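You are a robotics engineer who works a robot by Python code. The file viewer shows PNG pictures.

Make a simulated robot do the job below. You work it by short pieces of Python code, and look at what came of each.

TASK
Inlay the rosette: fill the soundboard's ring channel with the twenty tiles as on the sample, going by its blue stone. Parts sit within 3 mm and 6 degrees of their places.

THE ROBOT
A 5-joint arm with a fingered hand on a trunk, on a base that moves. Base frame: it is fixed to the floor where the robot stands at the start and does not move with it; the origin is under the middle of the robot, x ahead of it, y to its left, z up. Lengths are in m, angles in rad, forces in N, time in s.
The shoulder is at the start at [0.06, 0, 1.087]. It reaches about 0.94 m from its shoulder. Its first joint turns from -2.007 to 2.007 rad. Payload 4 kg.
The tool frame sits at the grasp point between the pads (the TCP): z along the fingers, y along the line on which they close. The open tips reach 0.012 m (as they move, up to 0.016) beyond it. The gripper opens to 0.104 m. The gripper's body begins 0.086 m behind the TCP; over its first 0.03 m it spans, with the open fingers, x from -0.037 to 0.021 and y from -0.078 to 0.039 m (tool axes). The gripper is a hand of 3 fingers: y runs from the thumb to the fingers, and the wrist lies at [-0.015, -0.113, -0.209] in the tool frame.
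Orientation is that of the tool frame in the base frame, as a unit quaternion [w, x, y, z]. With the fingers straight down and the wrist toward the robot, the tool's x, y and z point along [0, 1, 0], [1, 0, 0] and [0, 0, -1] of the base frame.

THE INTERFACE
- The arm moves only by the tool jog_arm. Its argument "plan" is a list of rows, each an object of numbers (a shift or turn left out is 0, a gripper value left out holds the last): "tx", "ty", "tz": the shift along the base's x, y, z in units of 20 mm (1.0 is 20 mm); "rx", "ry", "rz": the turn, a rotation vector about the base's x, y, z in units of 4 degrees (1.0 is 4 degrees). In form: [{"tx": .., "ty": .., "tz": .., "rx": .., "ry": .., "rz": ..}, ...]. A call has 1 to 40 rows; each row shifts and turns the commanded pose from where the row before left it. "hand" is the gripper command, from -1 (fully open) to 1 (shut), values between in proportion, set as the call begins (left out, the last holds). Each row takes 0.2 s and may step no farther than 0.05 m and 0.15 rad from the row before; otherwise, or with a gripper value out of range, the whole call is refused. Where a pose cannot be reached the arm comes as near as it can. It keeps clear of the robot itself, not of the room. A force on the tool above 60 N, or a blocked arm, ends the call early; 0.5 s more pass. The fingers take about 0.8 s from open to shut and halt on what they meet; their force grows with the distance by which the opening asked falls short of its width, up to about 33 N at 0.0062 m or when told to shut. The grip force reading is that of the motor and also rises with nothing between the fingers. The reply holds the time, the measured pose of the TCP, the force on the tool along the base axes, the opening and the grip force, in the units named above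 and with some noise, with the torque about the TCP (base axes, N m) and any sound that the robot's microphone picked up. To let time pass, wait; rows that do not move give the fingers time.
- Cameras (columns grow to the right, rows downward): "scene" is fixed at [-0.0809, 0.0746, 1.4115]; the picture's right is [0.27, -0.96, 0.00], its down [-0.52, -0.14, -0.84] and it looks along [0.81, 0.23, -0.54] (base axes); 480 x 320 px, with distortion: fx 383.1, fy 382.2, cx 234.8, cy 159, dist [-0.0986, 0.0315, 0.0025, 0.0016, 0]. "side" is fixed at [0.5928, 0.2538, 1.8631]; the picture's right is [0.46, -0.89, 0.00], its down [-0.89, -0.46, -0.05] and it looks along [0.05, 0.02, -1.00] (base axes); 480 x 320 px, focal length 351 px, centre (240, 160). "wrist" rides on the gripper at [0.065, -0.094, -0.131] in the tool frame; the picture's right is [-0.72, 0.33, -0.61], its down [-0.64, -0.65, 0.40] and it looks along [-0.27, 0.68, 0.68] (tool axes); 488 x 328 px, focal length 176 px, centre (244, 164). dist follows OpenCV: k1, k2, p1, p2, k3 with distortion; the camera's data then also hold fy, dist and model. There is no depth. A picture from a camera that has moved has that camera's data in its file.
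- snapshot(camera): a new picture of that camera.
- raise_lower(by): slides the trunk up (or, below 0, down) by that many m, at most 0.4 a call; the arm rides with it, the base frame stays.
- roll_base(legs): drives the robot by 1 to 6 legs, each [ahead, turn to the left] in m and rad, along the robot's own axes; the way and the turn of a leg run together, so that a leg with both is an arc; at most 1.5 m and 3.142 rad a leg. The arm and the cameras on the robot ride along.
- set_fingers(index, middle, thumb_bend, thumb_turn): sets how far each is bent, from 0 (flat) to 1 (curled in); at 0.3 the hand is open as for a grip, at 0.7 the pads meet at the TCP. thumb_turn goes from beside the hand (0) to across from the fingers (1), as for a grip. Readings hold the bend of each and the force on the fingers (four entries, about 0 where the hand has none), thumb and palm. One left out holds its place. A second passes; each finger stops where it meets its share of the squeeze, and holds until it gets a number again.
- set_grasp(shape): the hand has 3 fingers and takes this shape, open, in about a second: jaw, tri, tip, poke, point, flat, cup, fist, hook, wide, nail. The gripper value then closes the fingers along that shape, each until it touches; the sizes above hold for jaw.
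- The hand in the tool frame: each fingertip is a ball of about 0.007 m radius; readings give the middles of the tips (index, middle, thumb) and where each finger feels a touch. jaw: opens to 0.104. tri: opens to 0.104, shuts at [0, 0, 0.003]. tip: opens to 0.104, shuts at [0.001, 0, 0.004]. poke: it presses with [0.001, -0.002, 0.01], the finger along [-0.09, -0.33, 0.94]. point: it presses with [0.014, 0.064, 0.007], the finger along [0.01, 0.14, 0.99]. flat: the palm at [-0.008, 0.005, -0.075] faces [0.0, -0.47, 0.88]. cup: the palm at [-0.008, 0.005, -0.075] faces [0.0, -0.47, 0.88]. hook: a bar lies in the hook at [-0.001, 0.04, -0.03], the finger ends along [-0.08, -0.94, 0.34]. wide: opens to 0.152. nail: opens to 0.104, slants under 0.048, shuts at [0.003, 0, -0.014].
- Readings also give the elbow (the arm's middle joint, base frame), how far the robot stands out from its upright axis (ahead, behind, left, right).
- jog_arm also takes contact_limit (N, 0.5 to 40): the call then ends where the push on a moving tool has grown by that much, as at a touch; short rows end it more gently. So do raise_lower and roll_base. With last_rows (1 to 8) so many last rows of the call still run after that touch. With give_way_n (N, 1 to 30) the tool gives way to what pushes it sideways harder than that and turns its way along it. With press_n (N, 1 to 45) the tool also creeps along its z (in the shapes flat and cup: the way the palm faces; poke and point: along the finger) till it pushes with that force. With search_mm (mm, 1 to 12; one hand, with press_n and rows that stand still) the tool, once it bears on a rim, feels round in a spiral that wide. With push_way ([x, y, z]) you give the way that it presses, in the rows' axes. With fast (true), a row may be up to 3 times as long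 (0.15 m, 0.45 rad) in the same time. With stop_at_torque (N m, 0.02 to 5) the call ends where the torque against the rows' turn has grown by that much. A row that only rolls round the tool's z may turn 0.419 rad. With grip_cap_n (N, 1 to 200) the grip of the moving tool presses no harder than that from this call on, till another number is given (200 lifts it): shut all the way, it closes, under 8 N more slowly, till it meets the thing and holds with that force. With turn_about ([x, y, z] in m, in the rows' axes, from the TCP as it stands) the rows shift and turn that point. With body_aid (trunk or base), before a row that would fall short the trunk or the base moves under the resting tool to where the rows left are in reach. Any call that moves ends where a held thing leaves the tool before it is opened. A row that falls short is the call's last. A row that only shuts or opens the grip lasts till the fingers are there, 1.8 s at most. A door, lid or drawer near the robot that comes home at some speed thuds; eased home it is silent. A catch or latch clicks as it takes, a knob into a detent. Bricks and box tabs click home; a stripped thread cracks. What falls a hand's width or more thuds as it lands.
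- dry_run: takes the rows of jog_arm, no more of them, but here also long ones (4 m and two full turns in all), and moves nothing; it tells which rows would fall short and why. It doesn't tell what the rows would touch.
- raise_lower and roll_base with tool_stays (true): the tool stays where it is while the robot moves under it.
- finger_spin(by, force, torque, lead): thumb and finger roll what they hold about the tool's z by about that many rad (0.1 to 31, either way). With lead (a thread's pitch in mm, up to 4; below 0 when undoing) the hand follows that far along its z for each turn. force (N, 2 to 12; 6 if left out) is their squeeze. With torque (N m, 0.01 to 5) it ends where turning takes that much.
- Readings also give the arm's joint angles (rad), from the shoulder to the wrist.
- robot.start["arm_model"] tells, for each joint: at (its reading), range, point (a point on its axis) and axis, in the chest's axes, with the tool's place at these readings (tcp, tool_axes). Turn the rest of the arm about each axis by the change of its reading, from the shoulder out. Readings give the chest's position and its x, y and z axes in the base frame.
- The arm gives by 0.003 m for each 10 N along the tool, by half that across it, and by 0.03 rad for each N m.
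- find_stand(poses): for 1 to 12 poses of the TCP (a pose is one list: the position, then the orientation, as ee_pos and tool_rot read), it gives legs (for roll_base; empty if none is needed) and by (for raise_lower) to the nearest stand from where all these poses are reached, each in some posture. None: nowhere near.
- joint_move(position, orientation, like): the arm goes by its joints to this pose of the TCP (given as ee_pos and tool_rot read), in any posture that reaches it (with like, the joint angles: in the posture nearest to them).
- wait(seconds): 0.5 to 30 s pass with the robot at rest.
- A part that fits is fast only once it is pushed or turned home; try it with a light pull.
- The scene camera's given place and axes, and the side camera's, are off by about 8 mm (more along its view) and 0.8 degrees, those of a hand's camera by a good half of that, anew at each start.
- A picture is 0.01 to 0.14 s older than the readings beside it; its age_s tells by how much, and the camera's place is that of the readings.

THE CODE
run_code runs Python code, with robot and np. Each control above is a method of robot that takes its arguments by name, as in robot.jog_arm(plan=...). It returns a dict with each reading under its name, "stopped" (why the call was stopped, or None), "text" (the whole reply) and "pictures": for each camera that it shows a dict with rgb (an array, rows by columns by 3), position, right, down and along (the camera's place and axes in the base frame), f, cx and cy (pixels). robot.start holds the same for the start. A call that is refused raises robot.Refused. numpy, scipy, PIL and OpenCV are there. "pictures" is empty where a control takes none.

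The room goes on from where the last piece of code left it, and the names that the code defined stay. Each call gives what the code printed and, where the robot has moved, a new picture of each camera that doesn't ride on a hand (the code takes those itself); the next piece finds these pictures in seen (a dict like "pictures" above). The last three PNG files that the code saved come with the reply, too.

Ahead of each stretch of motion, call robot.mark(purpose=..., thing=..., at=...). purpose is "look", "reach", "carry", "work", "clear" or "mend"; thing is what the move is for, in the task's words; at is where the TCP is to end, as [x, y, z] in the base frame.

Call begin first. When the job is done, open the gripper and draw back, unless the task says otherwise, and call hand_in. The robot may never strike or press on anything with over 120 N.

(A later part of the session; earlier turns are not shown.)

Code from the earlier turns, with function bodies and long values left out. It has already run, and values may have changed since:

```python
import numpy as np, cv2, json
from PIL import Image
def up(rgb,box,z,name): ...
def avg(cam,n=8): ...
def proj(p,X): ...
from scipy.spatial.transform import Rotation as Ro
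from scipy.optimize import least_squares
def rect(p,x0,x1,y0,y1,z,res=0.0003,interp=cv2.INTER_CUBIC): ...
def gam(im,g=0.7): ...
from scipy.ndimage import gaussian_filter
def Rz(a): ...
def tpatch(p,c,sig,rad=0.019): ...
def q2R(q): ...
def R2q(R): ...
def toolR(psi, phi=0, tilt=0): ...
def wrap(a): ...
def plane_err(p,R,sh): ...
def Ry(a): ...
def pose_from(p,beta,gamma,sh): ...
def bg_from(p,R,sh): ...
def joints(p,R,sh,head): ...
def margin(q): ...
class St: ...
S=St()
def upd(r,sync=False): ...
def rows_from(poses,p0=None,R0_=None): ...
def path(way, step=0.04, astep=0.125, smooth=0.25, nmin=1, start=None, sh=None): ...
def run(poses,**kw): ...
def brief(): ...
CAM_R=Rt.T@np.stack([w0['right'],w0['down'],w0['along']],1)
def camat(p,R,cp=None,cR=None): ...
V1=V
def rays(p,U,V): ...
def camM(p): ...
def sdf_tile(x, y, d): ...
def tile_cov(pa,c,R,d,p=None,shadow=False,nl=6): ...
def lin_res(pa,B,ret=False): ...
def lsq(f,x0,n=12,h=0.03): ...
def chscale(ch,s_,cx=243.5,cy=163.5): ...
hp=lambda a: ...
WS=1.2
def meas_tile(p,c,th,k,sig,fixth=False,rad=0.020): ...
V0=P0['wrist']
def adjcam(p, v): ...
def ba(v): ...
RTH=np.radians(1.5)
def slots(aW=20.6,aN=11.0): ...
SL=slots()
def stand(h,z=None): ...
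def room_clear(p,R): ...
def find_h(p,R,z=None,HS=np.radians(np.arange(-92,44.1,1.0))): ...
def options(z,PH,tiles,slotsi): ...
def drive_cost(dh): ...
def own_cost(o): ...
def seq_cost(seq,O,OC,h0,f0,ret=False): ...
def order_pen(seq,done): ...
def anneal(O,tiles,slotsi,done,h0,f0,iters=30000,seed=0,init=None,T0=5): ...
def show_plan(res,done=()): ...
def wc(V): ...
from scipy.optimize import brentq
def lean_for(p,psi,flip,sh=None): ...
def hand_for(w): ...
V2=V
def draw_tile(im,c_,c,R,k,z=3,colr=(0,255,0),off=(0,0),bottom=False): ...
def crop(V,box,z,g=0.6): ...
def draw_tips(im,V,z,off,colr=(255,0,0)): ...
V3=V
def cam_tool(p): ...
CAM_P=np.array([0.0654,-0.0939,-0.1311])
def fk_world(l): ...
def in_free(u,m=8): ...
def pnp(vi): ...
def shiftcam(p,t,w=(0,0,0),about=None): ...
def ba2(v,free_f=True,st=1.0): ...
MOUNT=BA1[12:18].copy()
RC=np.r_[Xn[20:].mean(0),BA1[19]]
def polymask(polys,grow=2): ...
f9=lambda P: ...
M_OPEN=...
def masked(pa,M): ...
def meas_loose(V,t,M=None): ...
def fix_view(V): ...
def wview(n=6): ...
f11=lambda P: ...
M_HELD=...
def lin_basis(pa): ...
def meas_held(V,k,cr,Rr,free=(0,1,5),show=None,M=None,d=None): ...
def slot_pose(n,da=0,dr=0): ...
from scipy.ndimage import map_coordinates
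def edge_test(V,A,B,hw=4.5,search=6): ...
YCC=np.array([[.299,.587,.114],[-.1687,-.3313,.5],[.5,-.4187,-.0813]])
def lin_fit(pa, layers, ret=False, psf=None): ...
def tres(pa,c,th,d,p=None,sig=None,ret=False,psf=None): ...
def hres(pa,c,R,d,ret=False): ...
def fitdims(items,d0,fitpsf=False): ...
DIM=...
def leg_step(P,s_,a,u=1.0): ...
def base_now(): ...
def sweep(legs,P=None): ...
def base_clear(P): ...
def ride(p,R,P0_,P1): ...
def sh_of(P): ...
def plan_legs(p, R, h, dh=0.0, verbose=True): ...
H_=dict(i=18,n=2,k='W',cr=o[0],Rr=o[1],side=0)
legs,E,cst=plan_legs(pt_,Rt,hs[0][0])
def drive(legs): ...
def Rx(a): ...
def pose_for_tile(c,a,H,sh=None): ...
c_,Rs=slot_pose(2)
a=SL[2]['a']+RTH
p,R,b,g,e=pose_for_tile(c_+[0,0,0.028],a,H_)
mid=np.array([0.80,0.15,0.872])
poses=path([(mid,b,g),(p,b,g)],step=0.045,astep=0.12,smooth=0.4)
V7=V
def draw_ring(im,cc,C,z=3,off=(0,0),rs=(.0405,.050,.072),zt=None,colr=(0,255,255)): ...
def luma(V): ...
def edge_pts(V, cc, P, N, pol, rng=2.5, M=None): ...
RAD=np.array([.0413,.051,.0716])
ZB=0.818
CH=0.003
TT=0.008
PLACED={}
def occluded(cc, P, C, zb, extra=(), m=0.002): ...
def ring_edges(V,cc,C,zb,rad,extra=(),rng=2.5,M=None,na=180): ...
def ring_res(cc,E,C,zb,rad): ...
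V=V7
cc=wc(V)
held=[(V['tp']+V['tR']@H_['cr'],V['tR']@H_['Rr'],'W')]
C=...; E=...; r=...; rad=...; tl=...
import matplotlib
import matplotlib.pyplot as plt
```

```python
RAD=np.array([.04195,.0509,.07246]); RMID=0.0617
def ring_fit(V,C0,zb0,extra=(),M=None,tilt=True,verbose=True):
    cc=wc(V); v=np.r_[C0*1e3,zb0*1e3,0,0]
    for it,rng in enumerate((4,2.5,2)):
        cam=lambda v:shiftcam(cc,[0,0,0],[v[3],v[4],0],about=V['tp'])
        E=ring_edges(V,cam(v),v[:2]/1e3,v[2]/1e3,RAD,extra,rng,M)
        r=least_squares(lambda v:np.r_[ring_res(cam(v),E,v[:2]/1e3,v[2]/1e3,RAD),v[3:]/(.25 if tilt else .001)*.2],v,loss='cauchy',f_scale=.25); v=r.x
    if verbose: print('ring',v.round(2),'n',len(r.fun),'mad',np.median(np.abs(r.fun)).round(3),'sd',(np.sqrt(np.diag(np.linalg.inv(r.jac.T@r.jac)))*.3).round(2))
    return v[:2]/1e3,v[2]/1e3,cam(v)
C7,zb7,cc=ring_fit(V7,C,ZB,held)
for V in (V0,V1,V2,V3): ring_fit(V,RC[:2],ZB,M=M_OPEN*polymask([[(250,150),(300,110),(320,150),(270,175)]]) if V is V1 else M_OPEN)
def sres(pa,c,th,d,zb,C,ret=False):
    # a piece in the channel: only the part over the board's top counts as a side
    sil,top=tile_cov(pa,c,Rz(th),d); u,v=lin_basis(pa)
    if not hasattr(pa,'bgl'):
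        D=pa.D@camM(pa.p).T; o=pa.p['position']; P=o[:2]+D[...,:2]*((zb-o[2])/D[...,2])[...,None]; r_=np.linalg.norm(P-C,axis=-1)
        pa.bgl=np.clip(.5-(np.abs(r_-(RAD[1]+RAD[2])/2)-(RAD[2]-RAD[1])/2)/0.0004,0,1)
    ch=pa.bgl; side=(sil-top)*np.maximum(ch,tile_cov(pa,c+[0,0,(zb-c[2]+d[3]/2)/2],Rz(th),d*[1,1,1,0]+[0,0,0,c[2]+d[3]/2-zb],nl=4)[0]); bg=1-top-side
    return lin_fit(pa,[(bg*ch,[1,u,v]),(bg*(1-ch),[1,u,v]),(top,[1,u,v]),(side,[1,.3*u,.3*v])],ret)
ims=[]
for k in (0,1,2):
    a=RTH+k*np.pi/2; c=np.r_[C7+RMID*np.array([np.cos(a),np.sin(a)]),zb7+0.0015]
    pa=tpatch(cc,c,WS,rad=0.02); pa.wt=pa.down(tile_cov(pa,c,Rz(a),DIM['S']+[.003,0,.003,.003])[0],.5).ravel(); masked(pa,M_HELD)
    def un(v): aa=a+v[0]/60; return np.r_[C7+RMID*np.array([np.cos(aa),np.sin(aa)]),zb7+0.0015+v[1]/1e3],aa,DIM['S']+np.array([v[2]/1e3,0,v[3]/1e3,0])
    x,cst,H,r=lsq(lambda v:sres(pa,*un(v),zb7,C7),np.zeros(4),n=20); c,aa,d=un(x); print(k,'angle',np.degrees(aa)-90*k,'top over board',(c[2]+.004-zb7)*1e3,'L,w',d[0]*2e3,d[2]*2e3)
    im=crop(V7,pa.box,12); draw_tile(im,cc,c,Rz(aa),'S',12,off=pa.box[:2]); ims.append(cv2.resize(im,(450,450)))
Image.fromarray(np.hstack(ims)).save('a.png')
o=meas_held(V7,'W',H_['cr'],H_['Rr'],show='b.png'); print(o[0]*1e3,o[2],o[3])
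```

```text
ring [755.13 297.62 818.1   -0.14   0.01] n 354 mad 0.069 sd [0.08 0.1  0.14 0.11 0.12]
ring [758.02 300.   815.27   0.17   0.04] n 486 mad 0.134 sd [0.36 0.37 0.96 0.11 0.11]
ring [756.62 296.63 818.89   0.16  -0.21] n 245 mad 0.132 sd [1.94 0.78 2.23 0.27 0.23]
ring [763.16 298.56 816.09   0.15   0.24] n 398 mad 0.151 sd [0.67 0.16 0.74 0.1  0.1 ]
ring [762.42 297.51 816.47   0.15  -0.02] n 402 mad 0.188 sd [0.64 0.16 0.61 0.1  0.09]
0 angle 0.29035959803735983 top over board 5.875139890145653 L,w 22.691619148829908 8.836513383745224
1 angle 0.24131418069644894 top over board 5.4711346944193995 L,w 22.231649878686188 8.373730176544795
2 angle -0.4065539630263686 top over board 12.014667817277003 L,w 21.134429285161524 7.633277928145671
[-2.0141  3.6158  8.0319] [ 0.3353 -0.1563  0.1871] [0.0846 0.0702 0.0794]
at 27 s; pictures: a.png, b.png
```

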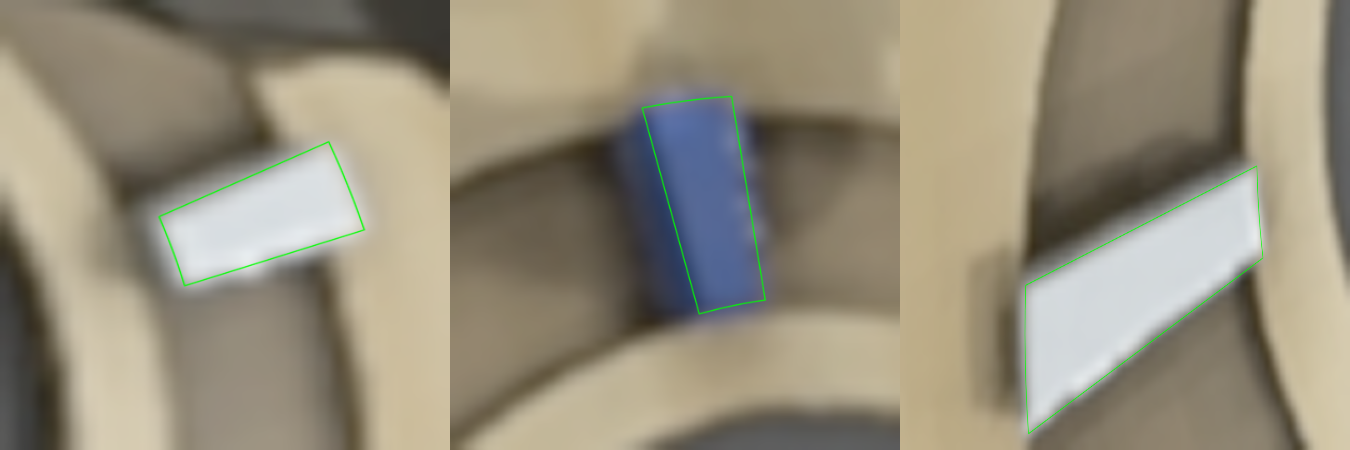

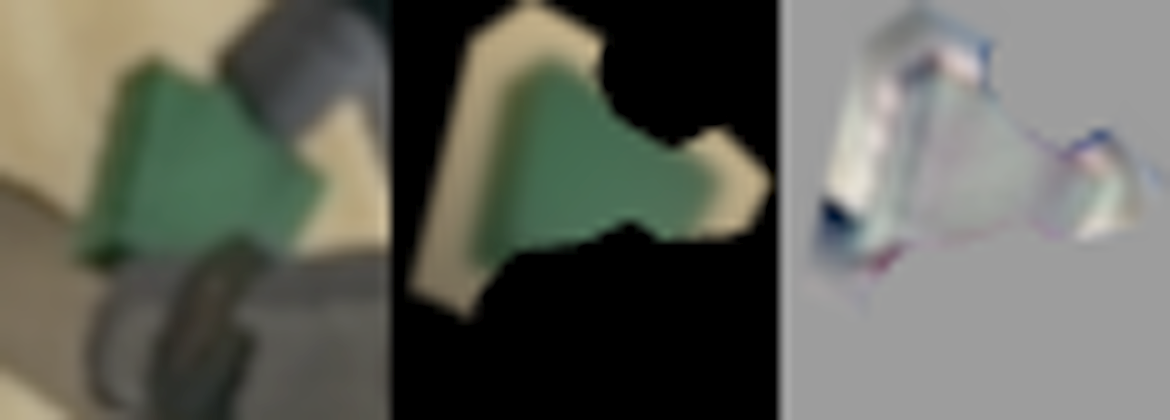

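```python
RTH=np.radians(0.1); SL=slots(20.4,10.55)
H_['cr']=(H_['cr']+o[0])/2; H_['Rr']=Ro.from_matrix([H_['Rr'],o[1]]).mean().as_matrix()
def tool_of(cc):
    # tool pose that goes with a corrected camera
    R=camM(cc)@Ro.from_rotvec(np.radians(MOUNT[3:])).as_matrix().T; p=cc['position']-R@MOUNT[:3]/1e3; Rt=R@CAM_R.T
    return p-Rt@CAM_P,Rt
def held_world(cc,H):
    p,R=tool_of(cc); c=p+R@H['cr']; Rt=R@H['Rr']; return c,Rt
def yaw(R): return np.arctan2(R[1,0],R[0,0])
def place_err(cc,C,zb,H,a,dr=0):
    c,Rt=held_world(cc,H); u=np.array([np.cos(a),np.sin(a)]); d=c[:2]-(C+(RMID+dr)*u)
    print('tile off: radial %.2f tang %.2f mm, yaw %.1f deg, bottom over board %.2f mm, tilt'%(d@u*1e3,(u[0]*d[1]-u[1]*d[0])*1e3,np.degrees(wrap(yaw(Rt)-a)),(c[2]-.004-zb)*1e3),np.degrees(Rt[2,:2]).round(1))
    return d,c[2]-.004-zb,wrap(yaw(Rt)-a)
def corrected(dxyz,dyaw,H):
    # shift the commanded pose of the held tile, and keep it reachable
    c=S.cp+S.cR@H['cr']+dxyz; a=yaw(S.cR@H['Rr'])+dyaw
    return pose_for_tile(c,a,H)
a=SL[2]['a']+RTH
d,hz,dy=place_err(cc,C7,zb7,H_,a,dr=0.0005)
p,R,b,g,e=corrected(np.r_[-d,0.004-hz],-dy,H_); print(p-S.cp,np.degrees(e))
robot.mark(purpose='carry',thing='green tile',at=p.tolist())
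r=run(path([(p,b,g)],step=0.008)); brief()
V=wview(10); V8=V; print(V['tp'],V['fk'],S.cp)
def held_list(V,H): return [(V['tp']+V['tR']@H['cr'],V['tR']@H['Rr'],H['k'])]
C8,zb8,cc=ring_fit(V,C7,zb7,held_list(V,H_)); place_err(cc,C8,zb8,H_,a)
def show_place(V,cc,C,zb,H=None,name='a.png',box=(190,160,290,250),z=11):
    im=crop(V,box,z); draw_ring(im,cc,C,z,box[:2],RAD,zb)
    if H: draw_tile(im,cc,*held_world(cc,H),H['k'],z,off=box[:2],bottom=True)
    Image.fromarray(im).save(name)
show_place(V,cc,C8,zb8,H_)
```

```text
tile off: radial -0.44 tang 3.86 mm, yaw 2.1 deg, bottom over board 27.70 mm, tilt [ 0.  -0.1]
[ 0.0031 -0.0024 -0.0237] 1.0806965853518424
t 28.6 p [0.7945 0.3393 0.8331] err mm [-2.2  1.9 -0.7] rot err deg [ 0.25 -0.49  0.26] F [-0.3  0.6 -0.4] w 0.0143 ff 5.2
[0.7948 0.3399 0.834 ] [0.7961 0.3397 0.8329] [0.7967 0.3374 0.8338]
ring [754.74 296.61 817.54  -0.01  -0.03] n 299 mad 0.102 sd [0.04 0.07 0.15 0.12 0.12]
tile off: radial 0.65 tang 0.59 mm, yaw 0.2 deg, bottom over board 4.28 mm, tilt [0.3 1. ]
at 29 s; pictures: scene, side, a.png
```

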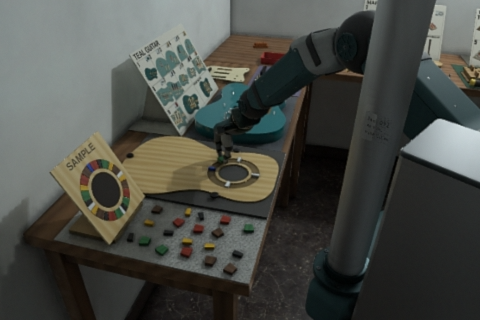

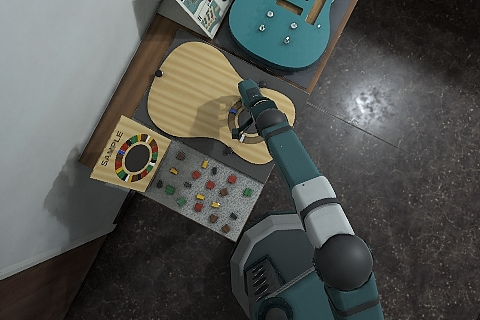

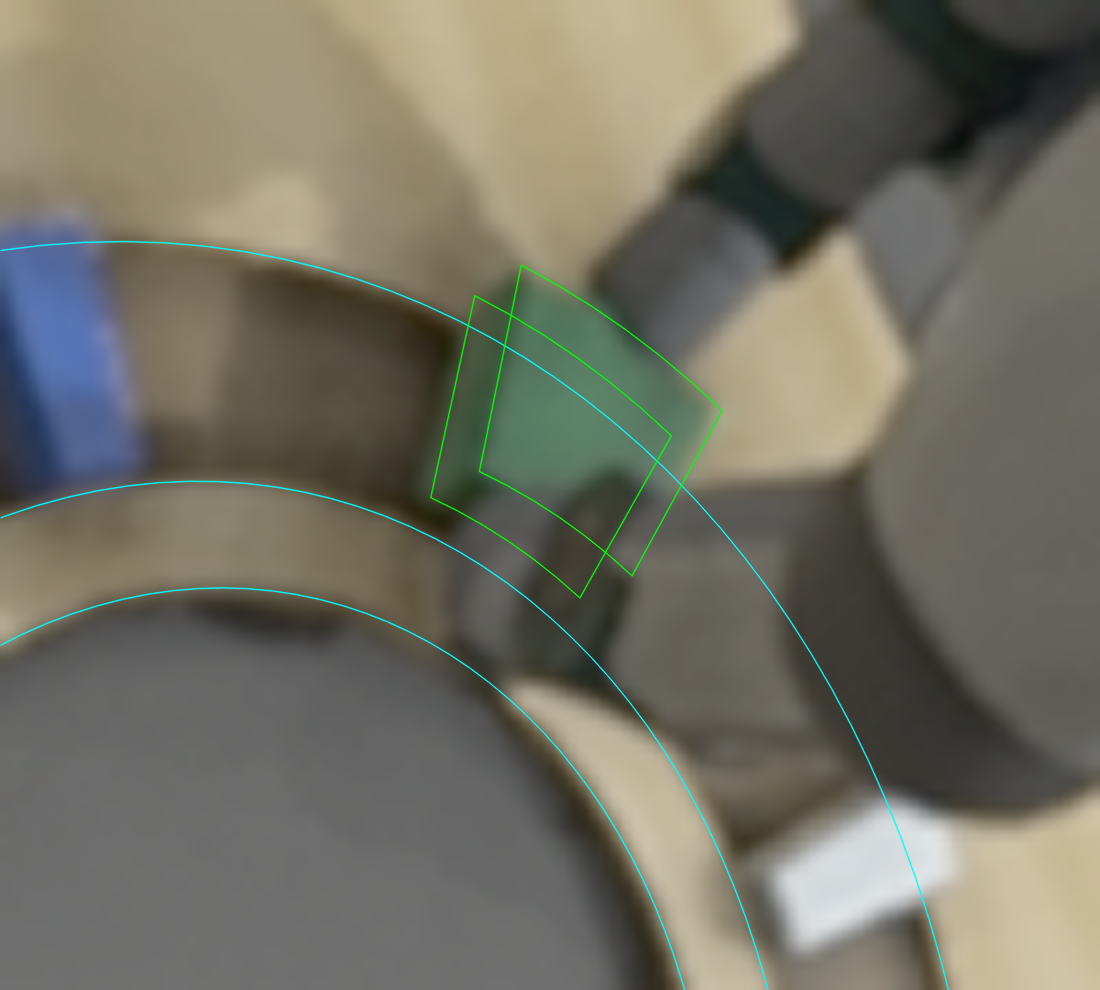

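```python
d,hz,dy=place_err(cc,C8,zb8,H_,a,dr=0.0005)
p,R,b,g,e=corrected(np.r_[-d,-0.001],0,H_)
poses=[(p-[0,0,0.001*k],R) for k in range(0,10)]
robot.mark(purpose='carry',thing='green tile',at=(p-[0,0,.005]).tolist())
r=run(poses,contact_limit=2); brief(); print(r['text'])
V=wview(10); V9=V; print(V['tp'],V['fk'],S.cp)
C9,zb9,cc=ring_fit(V,C8,zb8,held_list(V,H_)); place_err(cc,C9,zb9,H_,a)
show_place(V,cc,C9,zb9,H_); Image.fromarray(crop(V,(190,160,290,250),11)).save('b.png')
```

```text
tile off: radial 0.15 tang 0.59 mm, yaw 0.2 deg, bottom over board 4.28 mm, tilt [0.3 1. ]
STOPPED stopped in row 7: the force on the tool changed by as much as was asked; the commanded pose now lies on the row's line, as far along as the tool got
t 30.6 p [0.7969 0.3403 0.8288] err mm [0. 0. 0.] rot err deg [0. 0. 0.] F [0.3 0.9 1.3] w 0.0144 ff 4.8
clock: 30.6
ee_pos: [0.7969, 0.3403, 0.8288]
tool_rot: [-0.029, 0.399, 0.916, 0.016]
wrist_force: [0.3, 0.9, 1.3]
wrist_torque: [-0.02, 0.02, 0.05]
grip_width: 0.0144
finger_force: 4.8
shape: tip
bend: [0.63, 0.99, 0.65, 1.0]
finger forces: [5.5, 0.0, 0.0, 0.0, 6.0, 0.1]
fingertips: [[-0.0004, 0.0157, 0.0043], [-0.0087, -0.0018, -0.0571], [0.0004, -0.0153, 0.003]]
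touch: [[-0.0002, 0.0107, 0.0038], -, [-0.0002, -0.0113, 0.0068]]
joint angles: [-1.356, 0.965, 0.0, 1.353, 0.0, 0.169, 0.11]
elbow: [0.5406, 0.0318, 1.2507]
joints allow a turn about the tool's z of: [0.0, 0.0]
trunk travel left (down, up): [-0.6, 0.39]
robot x, y, heading: [0.2831, -0.1638, -0.524]
stands out: [0.286, 0.286, 0.733, 0.326]
chest position: [0.2879, -0.1624, 1.0865]
chest axes: [[0.8672, -0.4979, 0.0], [0.4979, 0.8672, -0.0002], [0.0001, 0.0002, 1.0]]
stopped in row 7: the force on the tool changed by as much as was asked; the commanded pose now lies on the row's line, as far along as the tool got
[0.7975 0.3415 0.8296] [0.7974 0.341  0.8283] [0.7969 0.3403 0.8288]
ring [755.84 297.03 818.42  -0.     0.02] n 289 mad 0.095 sd [0.04 0.06 0.15 0.12 0.12]
tile off: radial 2.61 tang 0.31 mm, yaw 0.3 deg, bottom over board -0.96 mm, tilt [0.2 0.9]
at 31 s; pictures: scene, side, a.png, b.png
```

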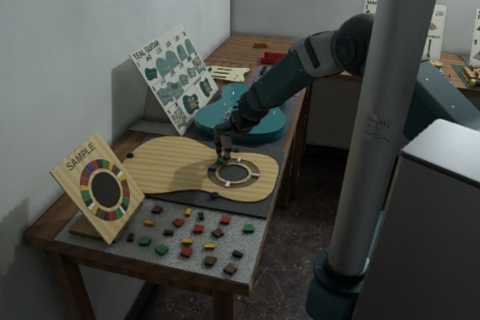

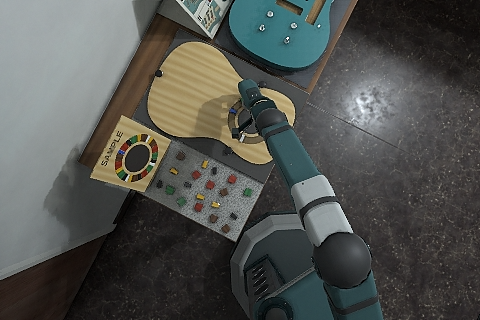

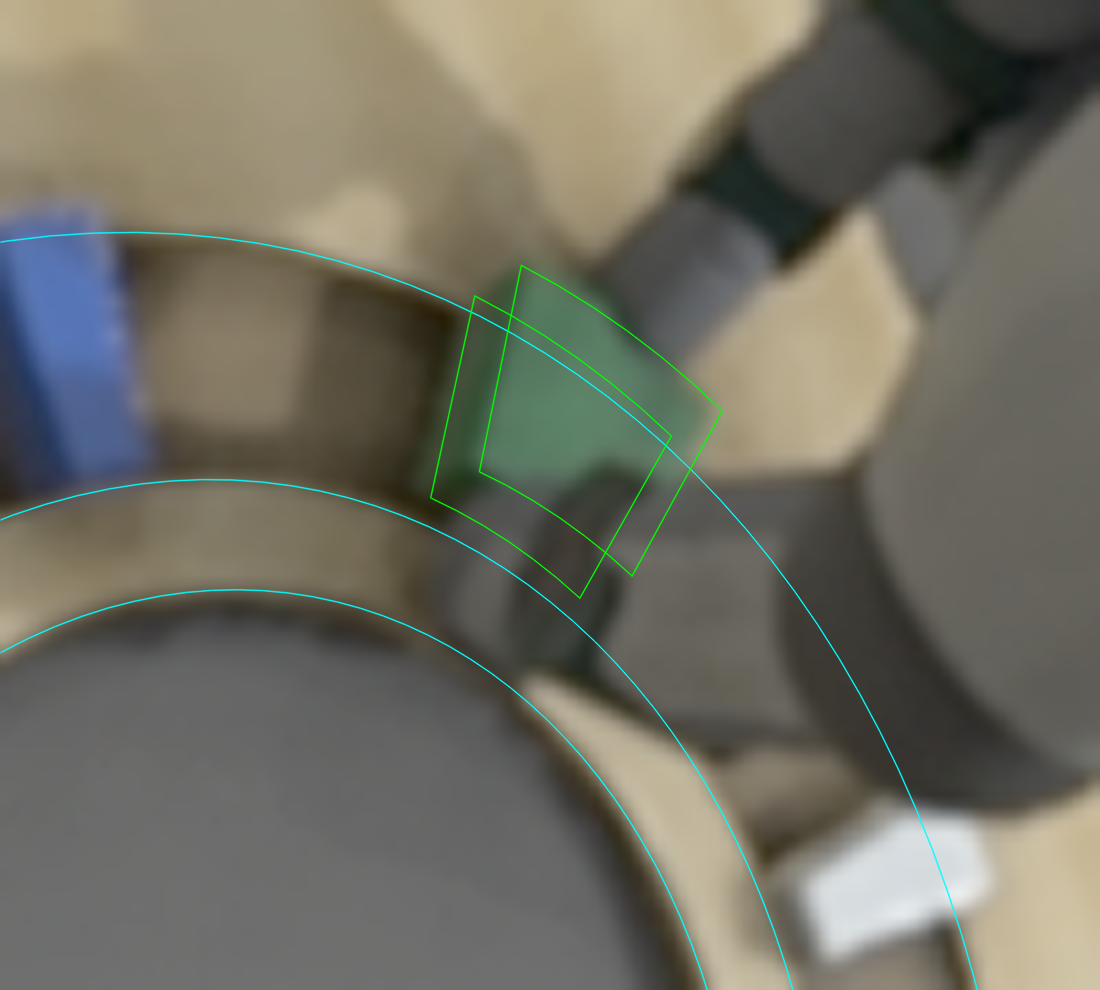

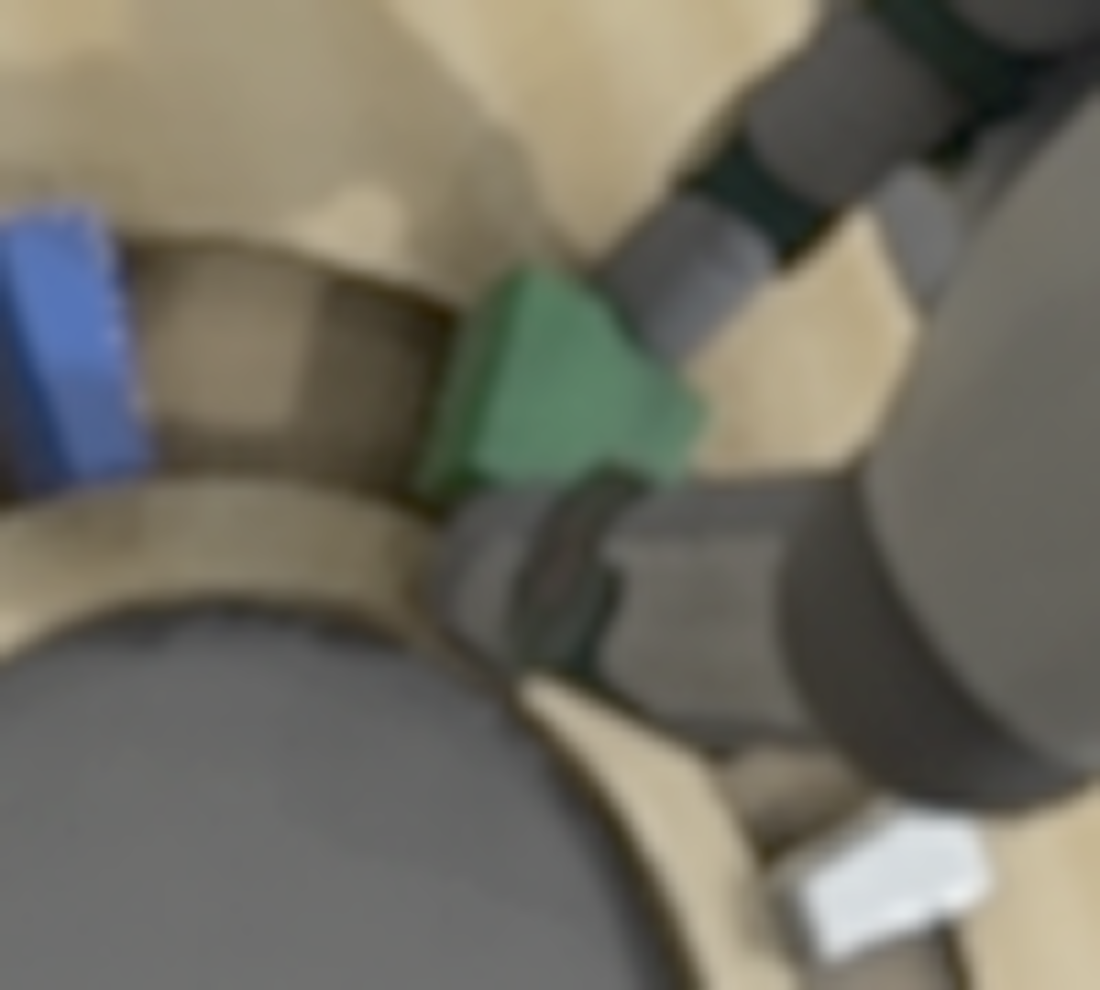

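```python
print('cmd before stop',p,joints(p,R,S.sh,S.head),joints(p-[0,0,.006],R,S.sh,S.head))
for V in (V7,V8,V9):
    print('q',V['q'],'ik(cam)',joints(V['tp'],V['tR'],S.sh,S.head))
print(joints(V8['cp'],R,S.sh,S.head))
for l in S.log[-4:]: print(l['clock'],l['ee_pos'],l['tool_rot'],l['elbow'],l['chest position'],l['chest axes'][2],l['wrist_force'])
o=meas_held(V9,'W',H_['cr'],H_['Rr']); print(o[0]*1e3,o[2])
o=meas_held(V8,'W',H_['cr'],H_['Rr']); print(o[0]*1e3,o[2])
print(robot.dry_run(plan=[{'tz':0.0}])['text'])
print([ (S.p+S.R@t).round(4) for t in S.tips])
```

```text
cmd before stop [0.797  0.3369 0.8328] [-1.3524  0.9492  1.3667  0.1782  0.1143] [-1.3524  0.9607  1.364   0.1693  0.1143]
q [-1.363  0.908  1.368  0.215  0.08 ] ik(cam) [-1.3643  0.9066  1.3654  0.2202  0.0818]
q [-1.356  0.951  1.365  0.171  0.11 ] ik(cam) [-1.3579  0.9477  1.3674  0.1745  0.1139]
q [-1.356  0.965  1.353  0.169  0.11 ] ik(cam) [-1.3562  0.9641  1.3488  0.177   0.1101]
[-1.3534  0.9477  1.3662  0.1802  0.1151]
23.9 [0.8407, -0.2299, 0.8651] [-0.014, 0.765, 0.644, 0.019] [0.5291, -0.2143, 1.3698] [0.2876, -0.1624, 1.0865] [-0.0004, 0.0003, 1.0] [0.2, -0.4, -0.1]
27.3 [0.7918, 0.3424, 0.8564] [-0.022, 0.387, 0.922, 0.01] [0.5316, 0.0238, 1.2673] [0.288, -0.1623, 1.0865] [0.0002, 0.0002, 1.0] [0.5, -0.2, 1.4]
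28.6 [0.7945, 0.3393, 0.8331] [-0.029, 0.401, 0.915, 0.017] [0.5394, 0.0313, 1.253] [0.2879, -0.1623, 1.0865] [0.0002, 0.0003, 1.0] [-0.3, 0.6, -0.4]
30.6 [0.7969, 0.3403, 0.8288] [-0.029, 0.399, 0.916, 0.016] [0.5406, 0.0318, 1.2507] [0.2879, -0.1624, 1.0865] [0.0001, 0.0002, 1.0] [0.3, 0.9, 1.3]
[-1.358   3.8023  8.0642] [ 0.3846  0.568  -0.5931]
[-1.5486  3.3254  8.0562] [-0.1028  0.3992  0.2344]
every row is in reach
fingertips at the last pose, as now bent (base frame): [[0.808, 0.35, 0.825], [0.804, 0.329, 0.885], [0.784, 0.33, 0.826]]
[array([0.8085, 0.3509, 0.8246]), array([0.8038, 0.3297, 0.8852]), array([0.7853, 0.3303, 0.8257])]
at 31 s; pictures: scene, side
```

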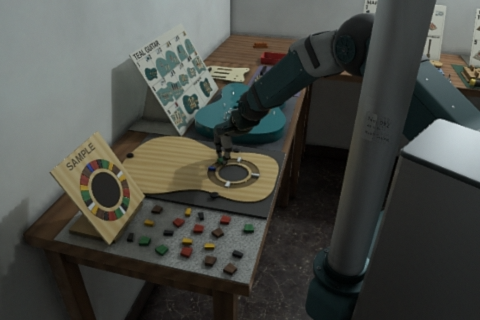

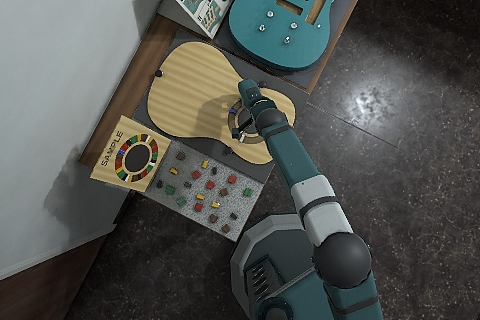

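```python
u=np.array([np.cos(a),np.sin(a),0]); p=S.cp-0.0022*u
robot.mark(purpose='carry',thing='green tile',at=p.tolist())
r=run([(S.cp-0.0011*u,S.cR),(p,S.cR),(p-[0,0,0.0005],S.cR)]); brief(); print(r['finger forces'],r['fingertips'],r.get('touch'),S.q)
V=wview(10); V10=V; print(V['tp'],V['fk'],S.cp)
C10,zb10,cc=ring_fit(V,C9,zb9,held_list(V,H_)); place_err(cc,C10,zb10,H_,a)
show_place(V,cc,C10,zb10,H_); Image.fromarray(crop(V,(190,160,290,250),11)).save('b.png')
o=meas_held(V,'W',H_['cr'],H_['Rr']); print(o[0]*1e3,o[2])
```

```text
t 31.3 p [0.7953 0.338  0.8282] err mm [-0.  -0.7 -0.1] rot err deg [ 0.1  -0.04 -0.11] F [0.5 0.5 0.6] w 0.0144 ff 5.2
[6.1, 0.0, 0.0, 0.1, 5.0, 0.1] [[-0.0004, 0.0157, 0.0043], [-0.0087, -0.0018, -0.0571], [-0.0002, -0.0158, 0.0034]] [[0.0003, 0.0113, 0.0048], None, [-0.0008, -0.0117, 0.0049]] [-1.354  0.958  1.368  0.161  0.108]
[0.797  0.3393 0.8299] [0.7967 0.3381 0.828 ] [0.7953 0.3387 0.8283]
ring [756.13 297.68 818.8   -0.07   0.01] n 293 mad 0.084 sd [0.03 0.05 0.14 0.11 0.11]
tile off: radial 0.06 tang -1.09 mm, yaw 0.2 deg, bottom over board -1.07 mm, tilt [0.3 0.8]
[-1.7508  3.9985  8.0439] [ 0.5615  0.1664 -0.4039]
at 31 s; pictures: scene, side, a.png, b.png
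```

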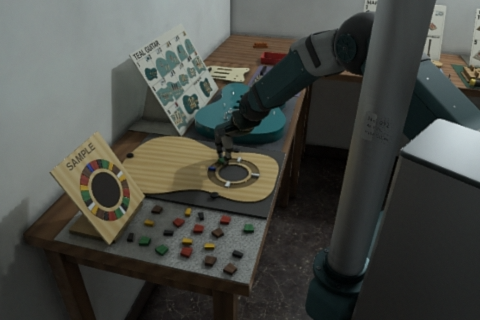

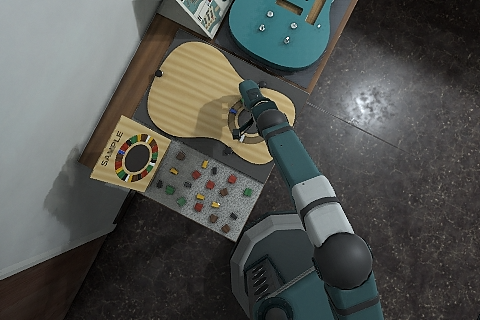

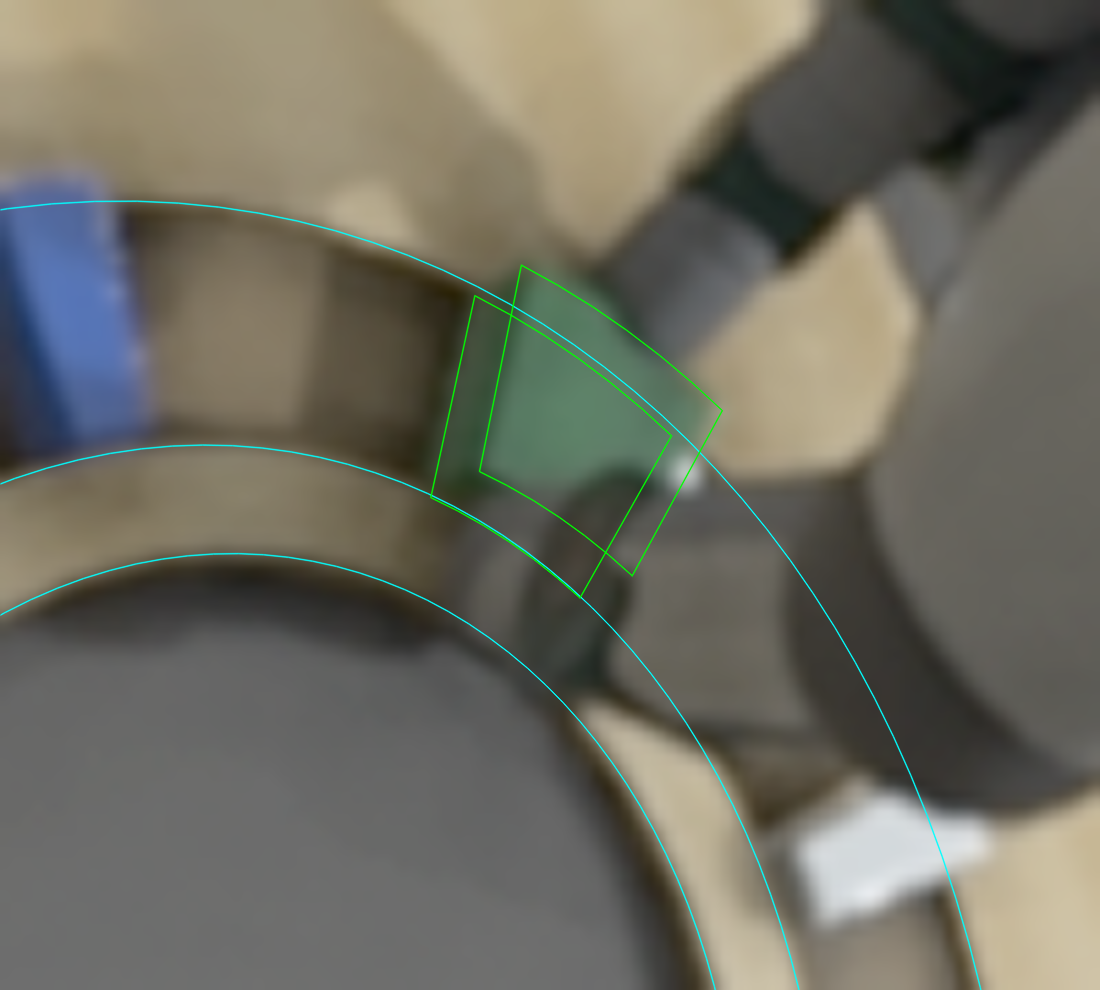

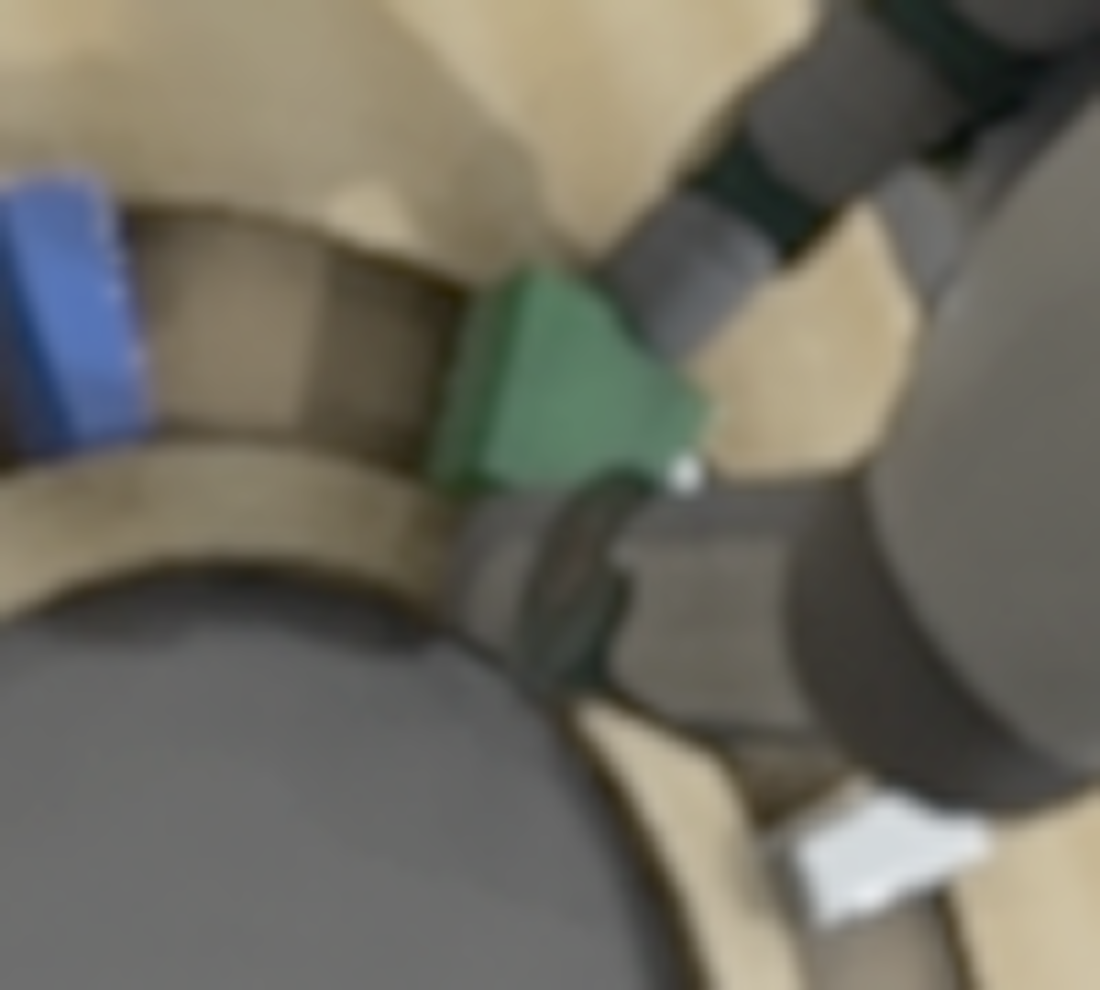

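```python
tn=np.array([-u[1],u[0],0]); p=S.cp+0.0009*tn-[0,0,0.002]
robot.mark(purpose='carry',thing='green tile',at=p.tolist())
r=run([((S.cp+p)/2,S.cR),(p,S.cR),(p,S.cR),(p,S.cR)]); brief(); print(r['finger forces'],r['fingertips'],r.get('touch'),S.q)
V=wview(10); V11=V; print(V['tp'],V['fk'],S.cp)
C11,zb11,cc=ring_fit(V,C10,zb10,held_list(V,H_)); place_err(cc,C11,zb11,H_,a)
show_place(V,cc,C11,zb11,H_); Image.fromarray(crop(V,(190,160,290,250),11)).save('b.png')
o=meas_held(V,'W',H_['cr'],H_['Rr']); print(o[0]*1e3,o[2])
```

```text
t 32.2 p [0.7948 0.3384 0.8281] err mm [ 0.1 -1.   1.8] rot err deg [-0.   0.  -0.1] F [-0.6 -0.7  4.2] w 0.0145 ff 4.7
[7.4, 0.1, 0.1, 0.0, 7.0, 0.0] [[-0.0004, 0.0157, 0.0043], [-0.0087, -0.0018, -0.0571], [-0.0008, -0.0167, 0.0028]] [[0.0015, 0.0116, 0.0063], None, [-0.0024, -0.0118, 0.006]] [-1.354  0.96   1.367  0.161  0.11 ]
[0.7966 0.3397 0.8298] [0.7963 0.3378 0.8274] [0.7947 0.3394 0.8263]
ring [756.18 297.66 818.87  -0.07   0.03] n 292 mad 0.088 sd [0.03 0.06 0.15 0.12 0.11]
tile off: radial -0.02 tang -0.52 mm, yaw 0.2 deg, bottom over board -1.24 mm, tilt [0.3 0.9]
[-2.185   4.0827  8.0234] [ 0.626  -0.2717 -0.2879]
at 32 s; pictures: scene, side, a.png, b.png
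```

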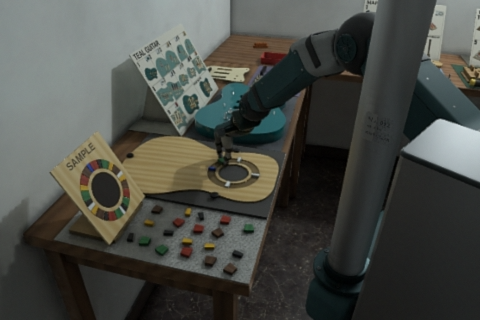

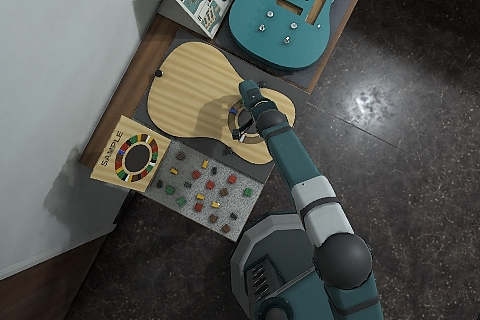

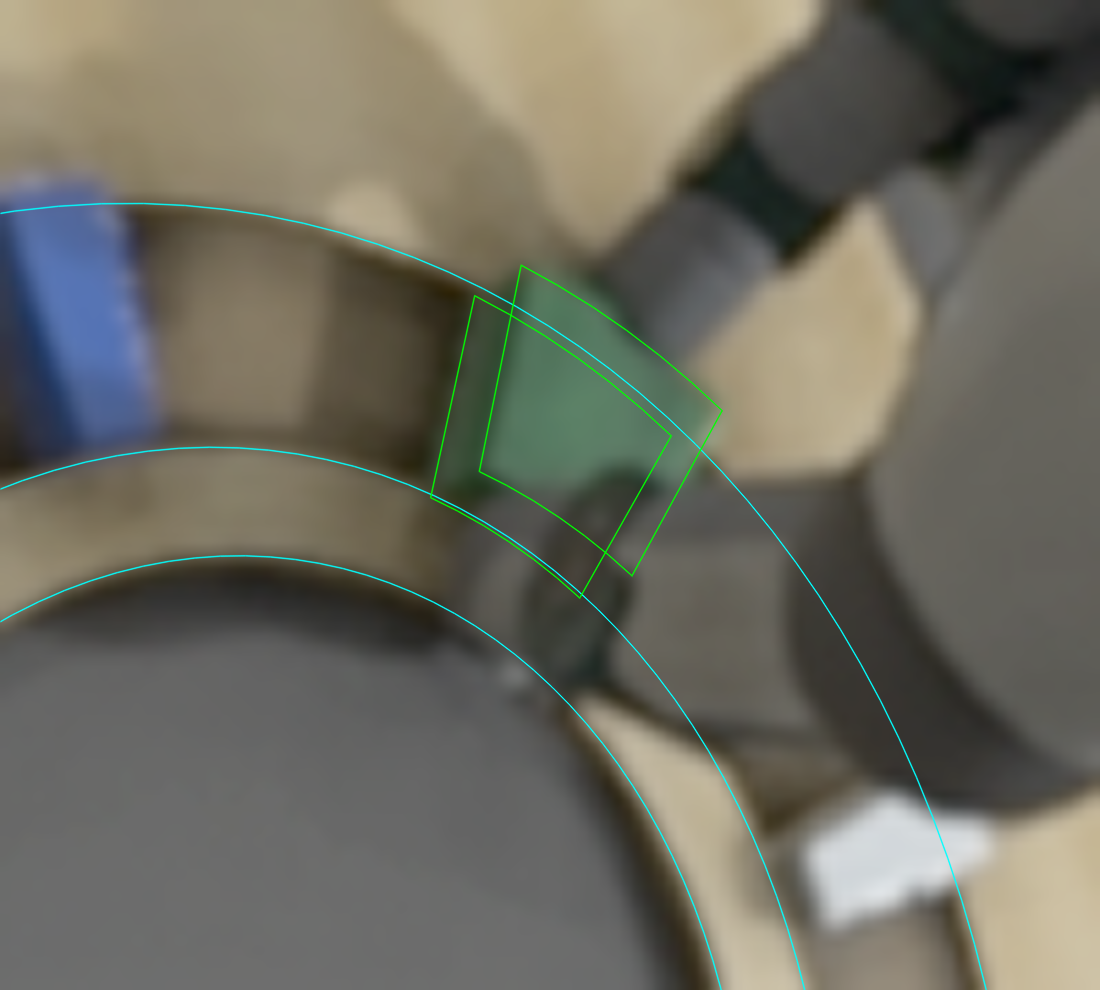

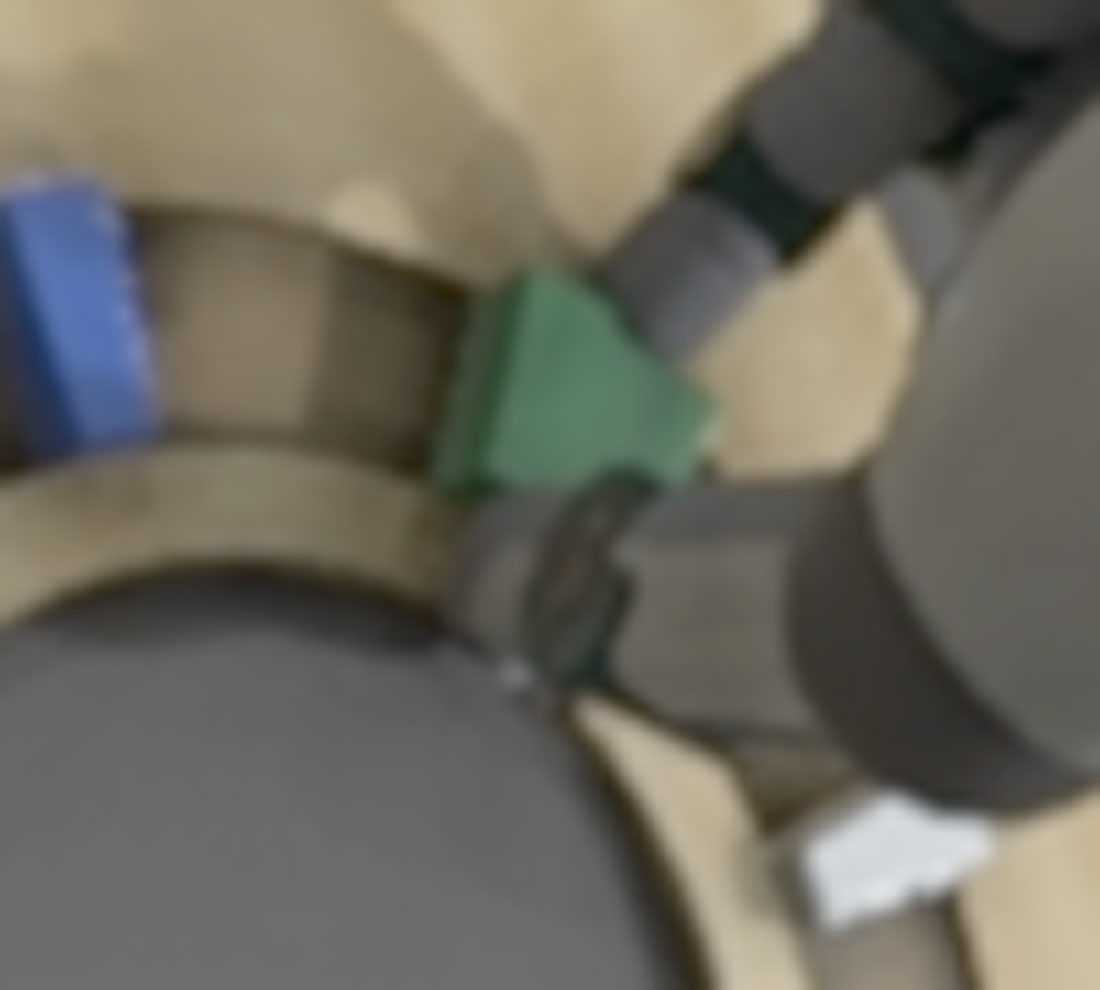

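```python
b,g,az=bg_from(S.cp,S.cR,S.sh); p1=S.cp+[0,0,0.0015]; p2=S.cp+[0,0,0.04]
robot.mark(purpose='clear',thing='green tile',at=p2.tolist())
poses=[(p1,S.cR)]*3+path([(p2,b,g)],step=0.015,start=(p1,S.cR))
r=run(poses,hand=hand_for(0.030)); brief(); print(r['finger forces'],r['fingertips'],r.get('touch'),S.q)
V=wview(10); V12=V
PLACED[2]=dict(xy=RMID*np.array([np.cos(a),np.sin(a)]),th=a)
C12,zb12,cc=ring_fit(V,C11,zb11,M=M_OPEN)
TOPZ=0.0056
im=crop(V,(170,165,280,265),10); draw_ring(im,cc,C12,10,(170,165),RAD,zb12); draw_tile(im,cc,np.r_[C12+PLACED[2]['xy'],zb12+TOPZ-.004],Rz(a),'W',10,off=(170,165)); Image.fromarray(im).save('a.png')
Image.fromarray(crop(V,(170,165,280,265),10)).save('b.png')
up(gam(avg('scene',4)['rgb']),(200,145,270,200),14,'c.png')
```

```text
t 34.0 p [0.7936 0.3379 0.8658] err mm [-1.1 -1.5 -0.5] rot err deg [-0.12  0.03 -0.11] F [-0.9  0.5 -0.8] w 0.0289 ff 0.0
[0.0, 0.1, 0.1, 0.1, 0.1, 0.0] [[0.0, 0.0218, 0.0045], [-0.0094, -0.0038, -0.0476], [0.0001, -0.023, 0.0032]] None [-1.354  0.885  1.386  0.215  0.11 ]
ring [755.88 297.08 816.79  -0.05   0.06] n 352 mad 0.066 sd [0.1  0.13 0.15 0.12 0.12]
at 34 s; pictures: scene, side, a.png, b.png, c.png
```

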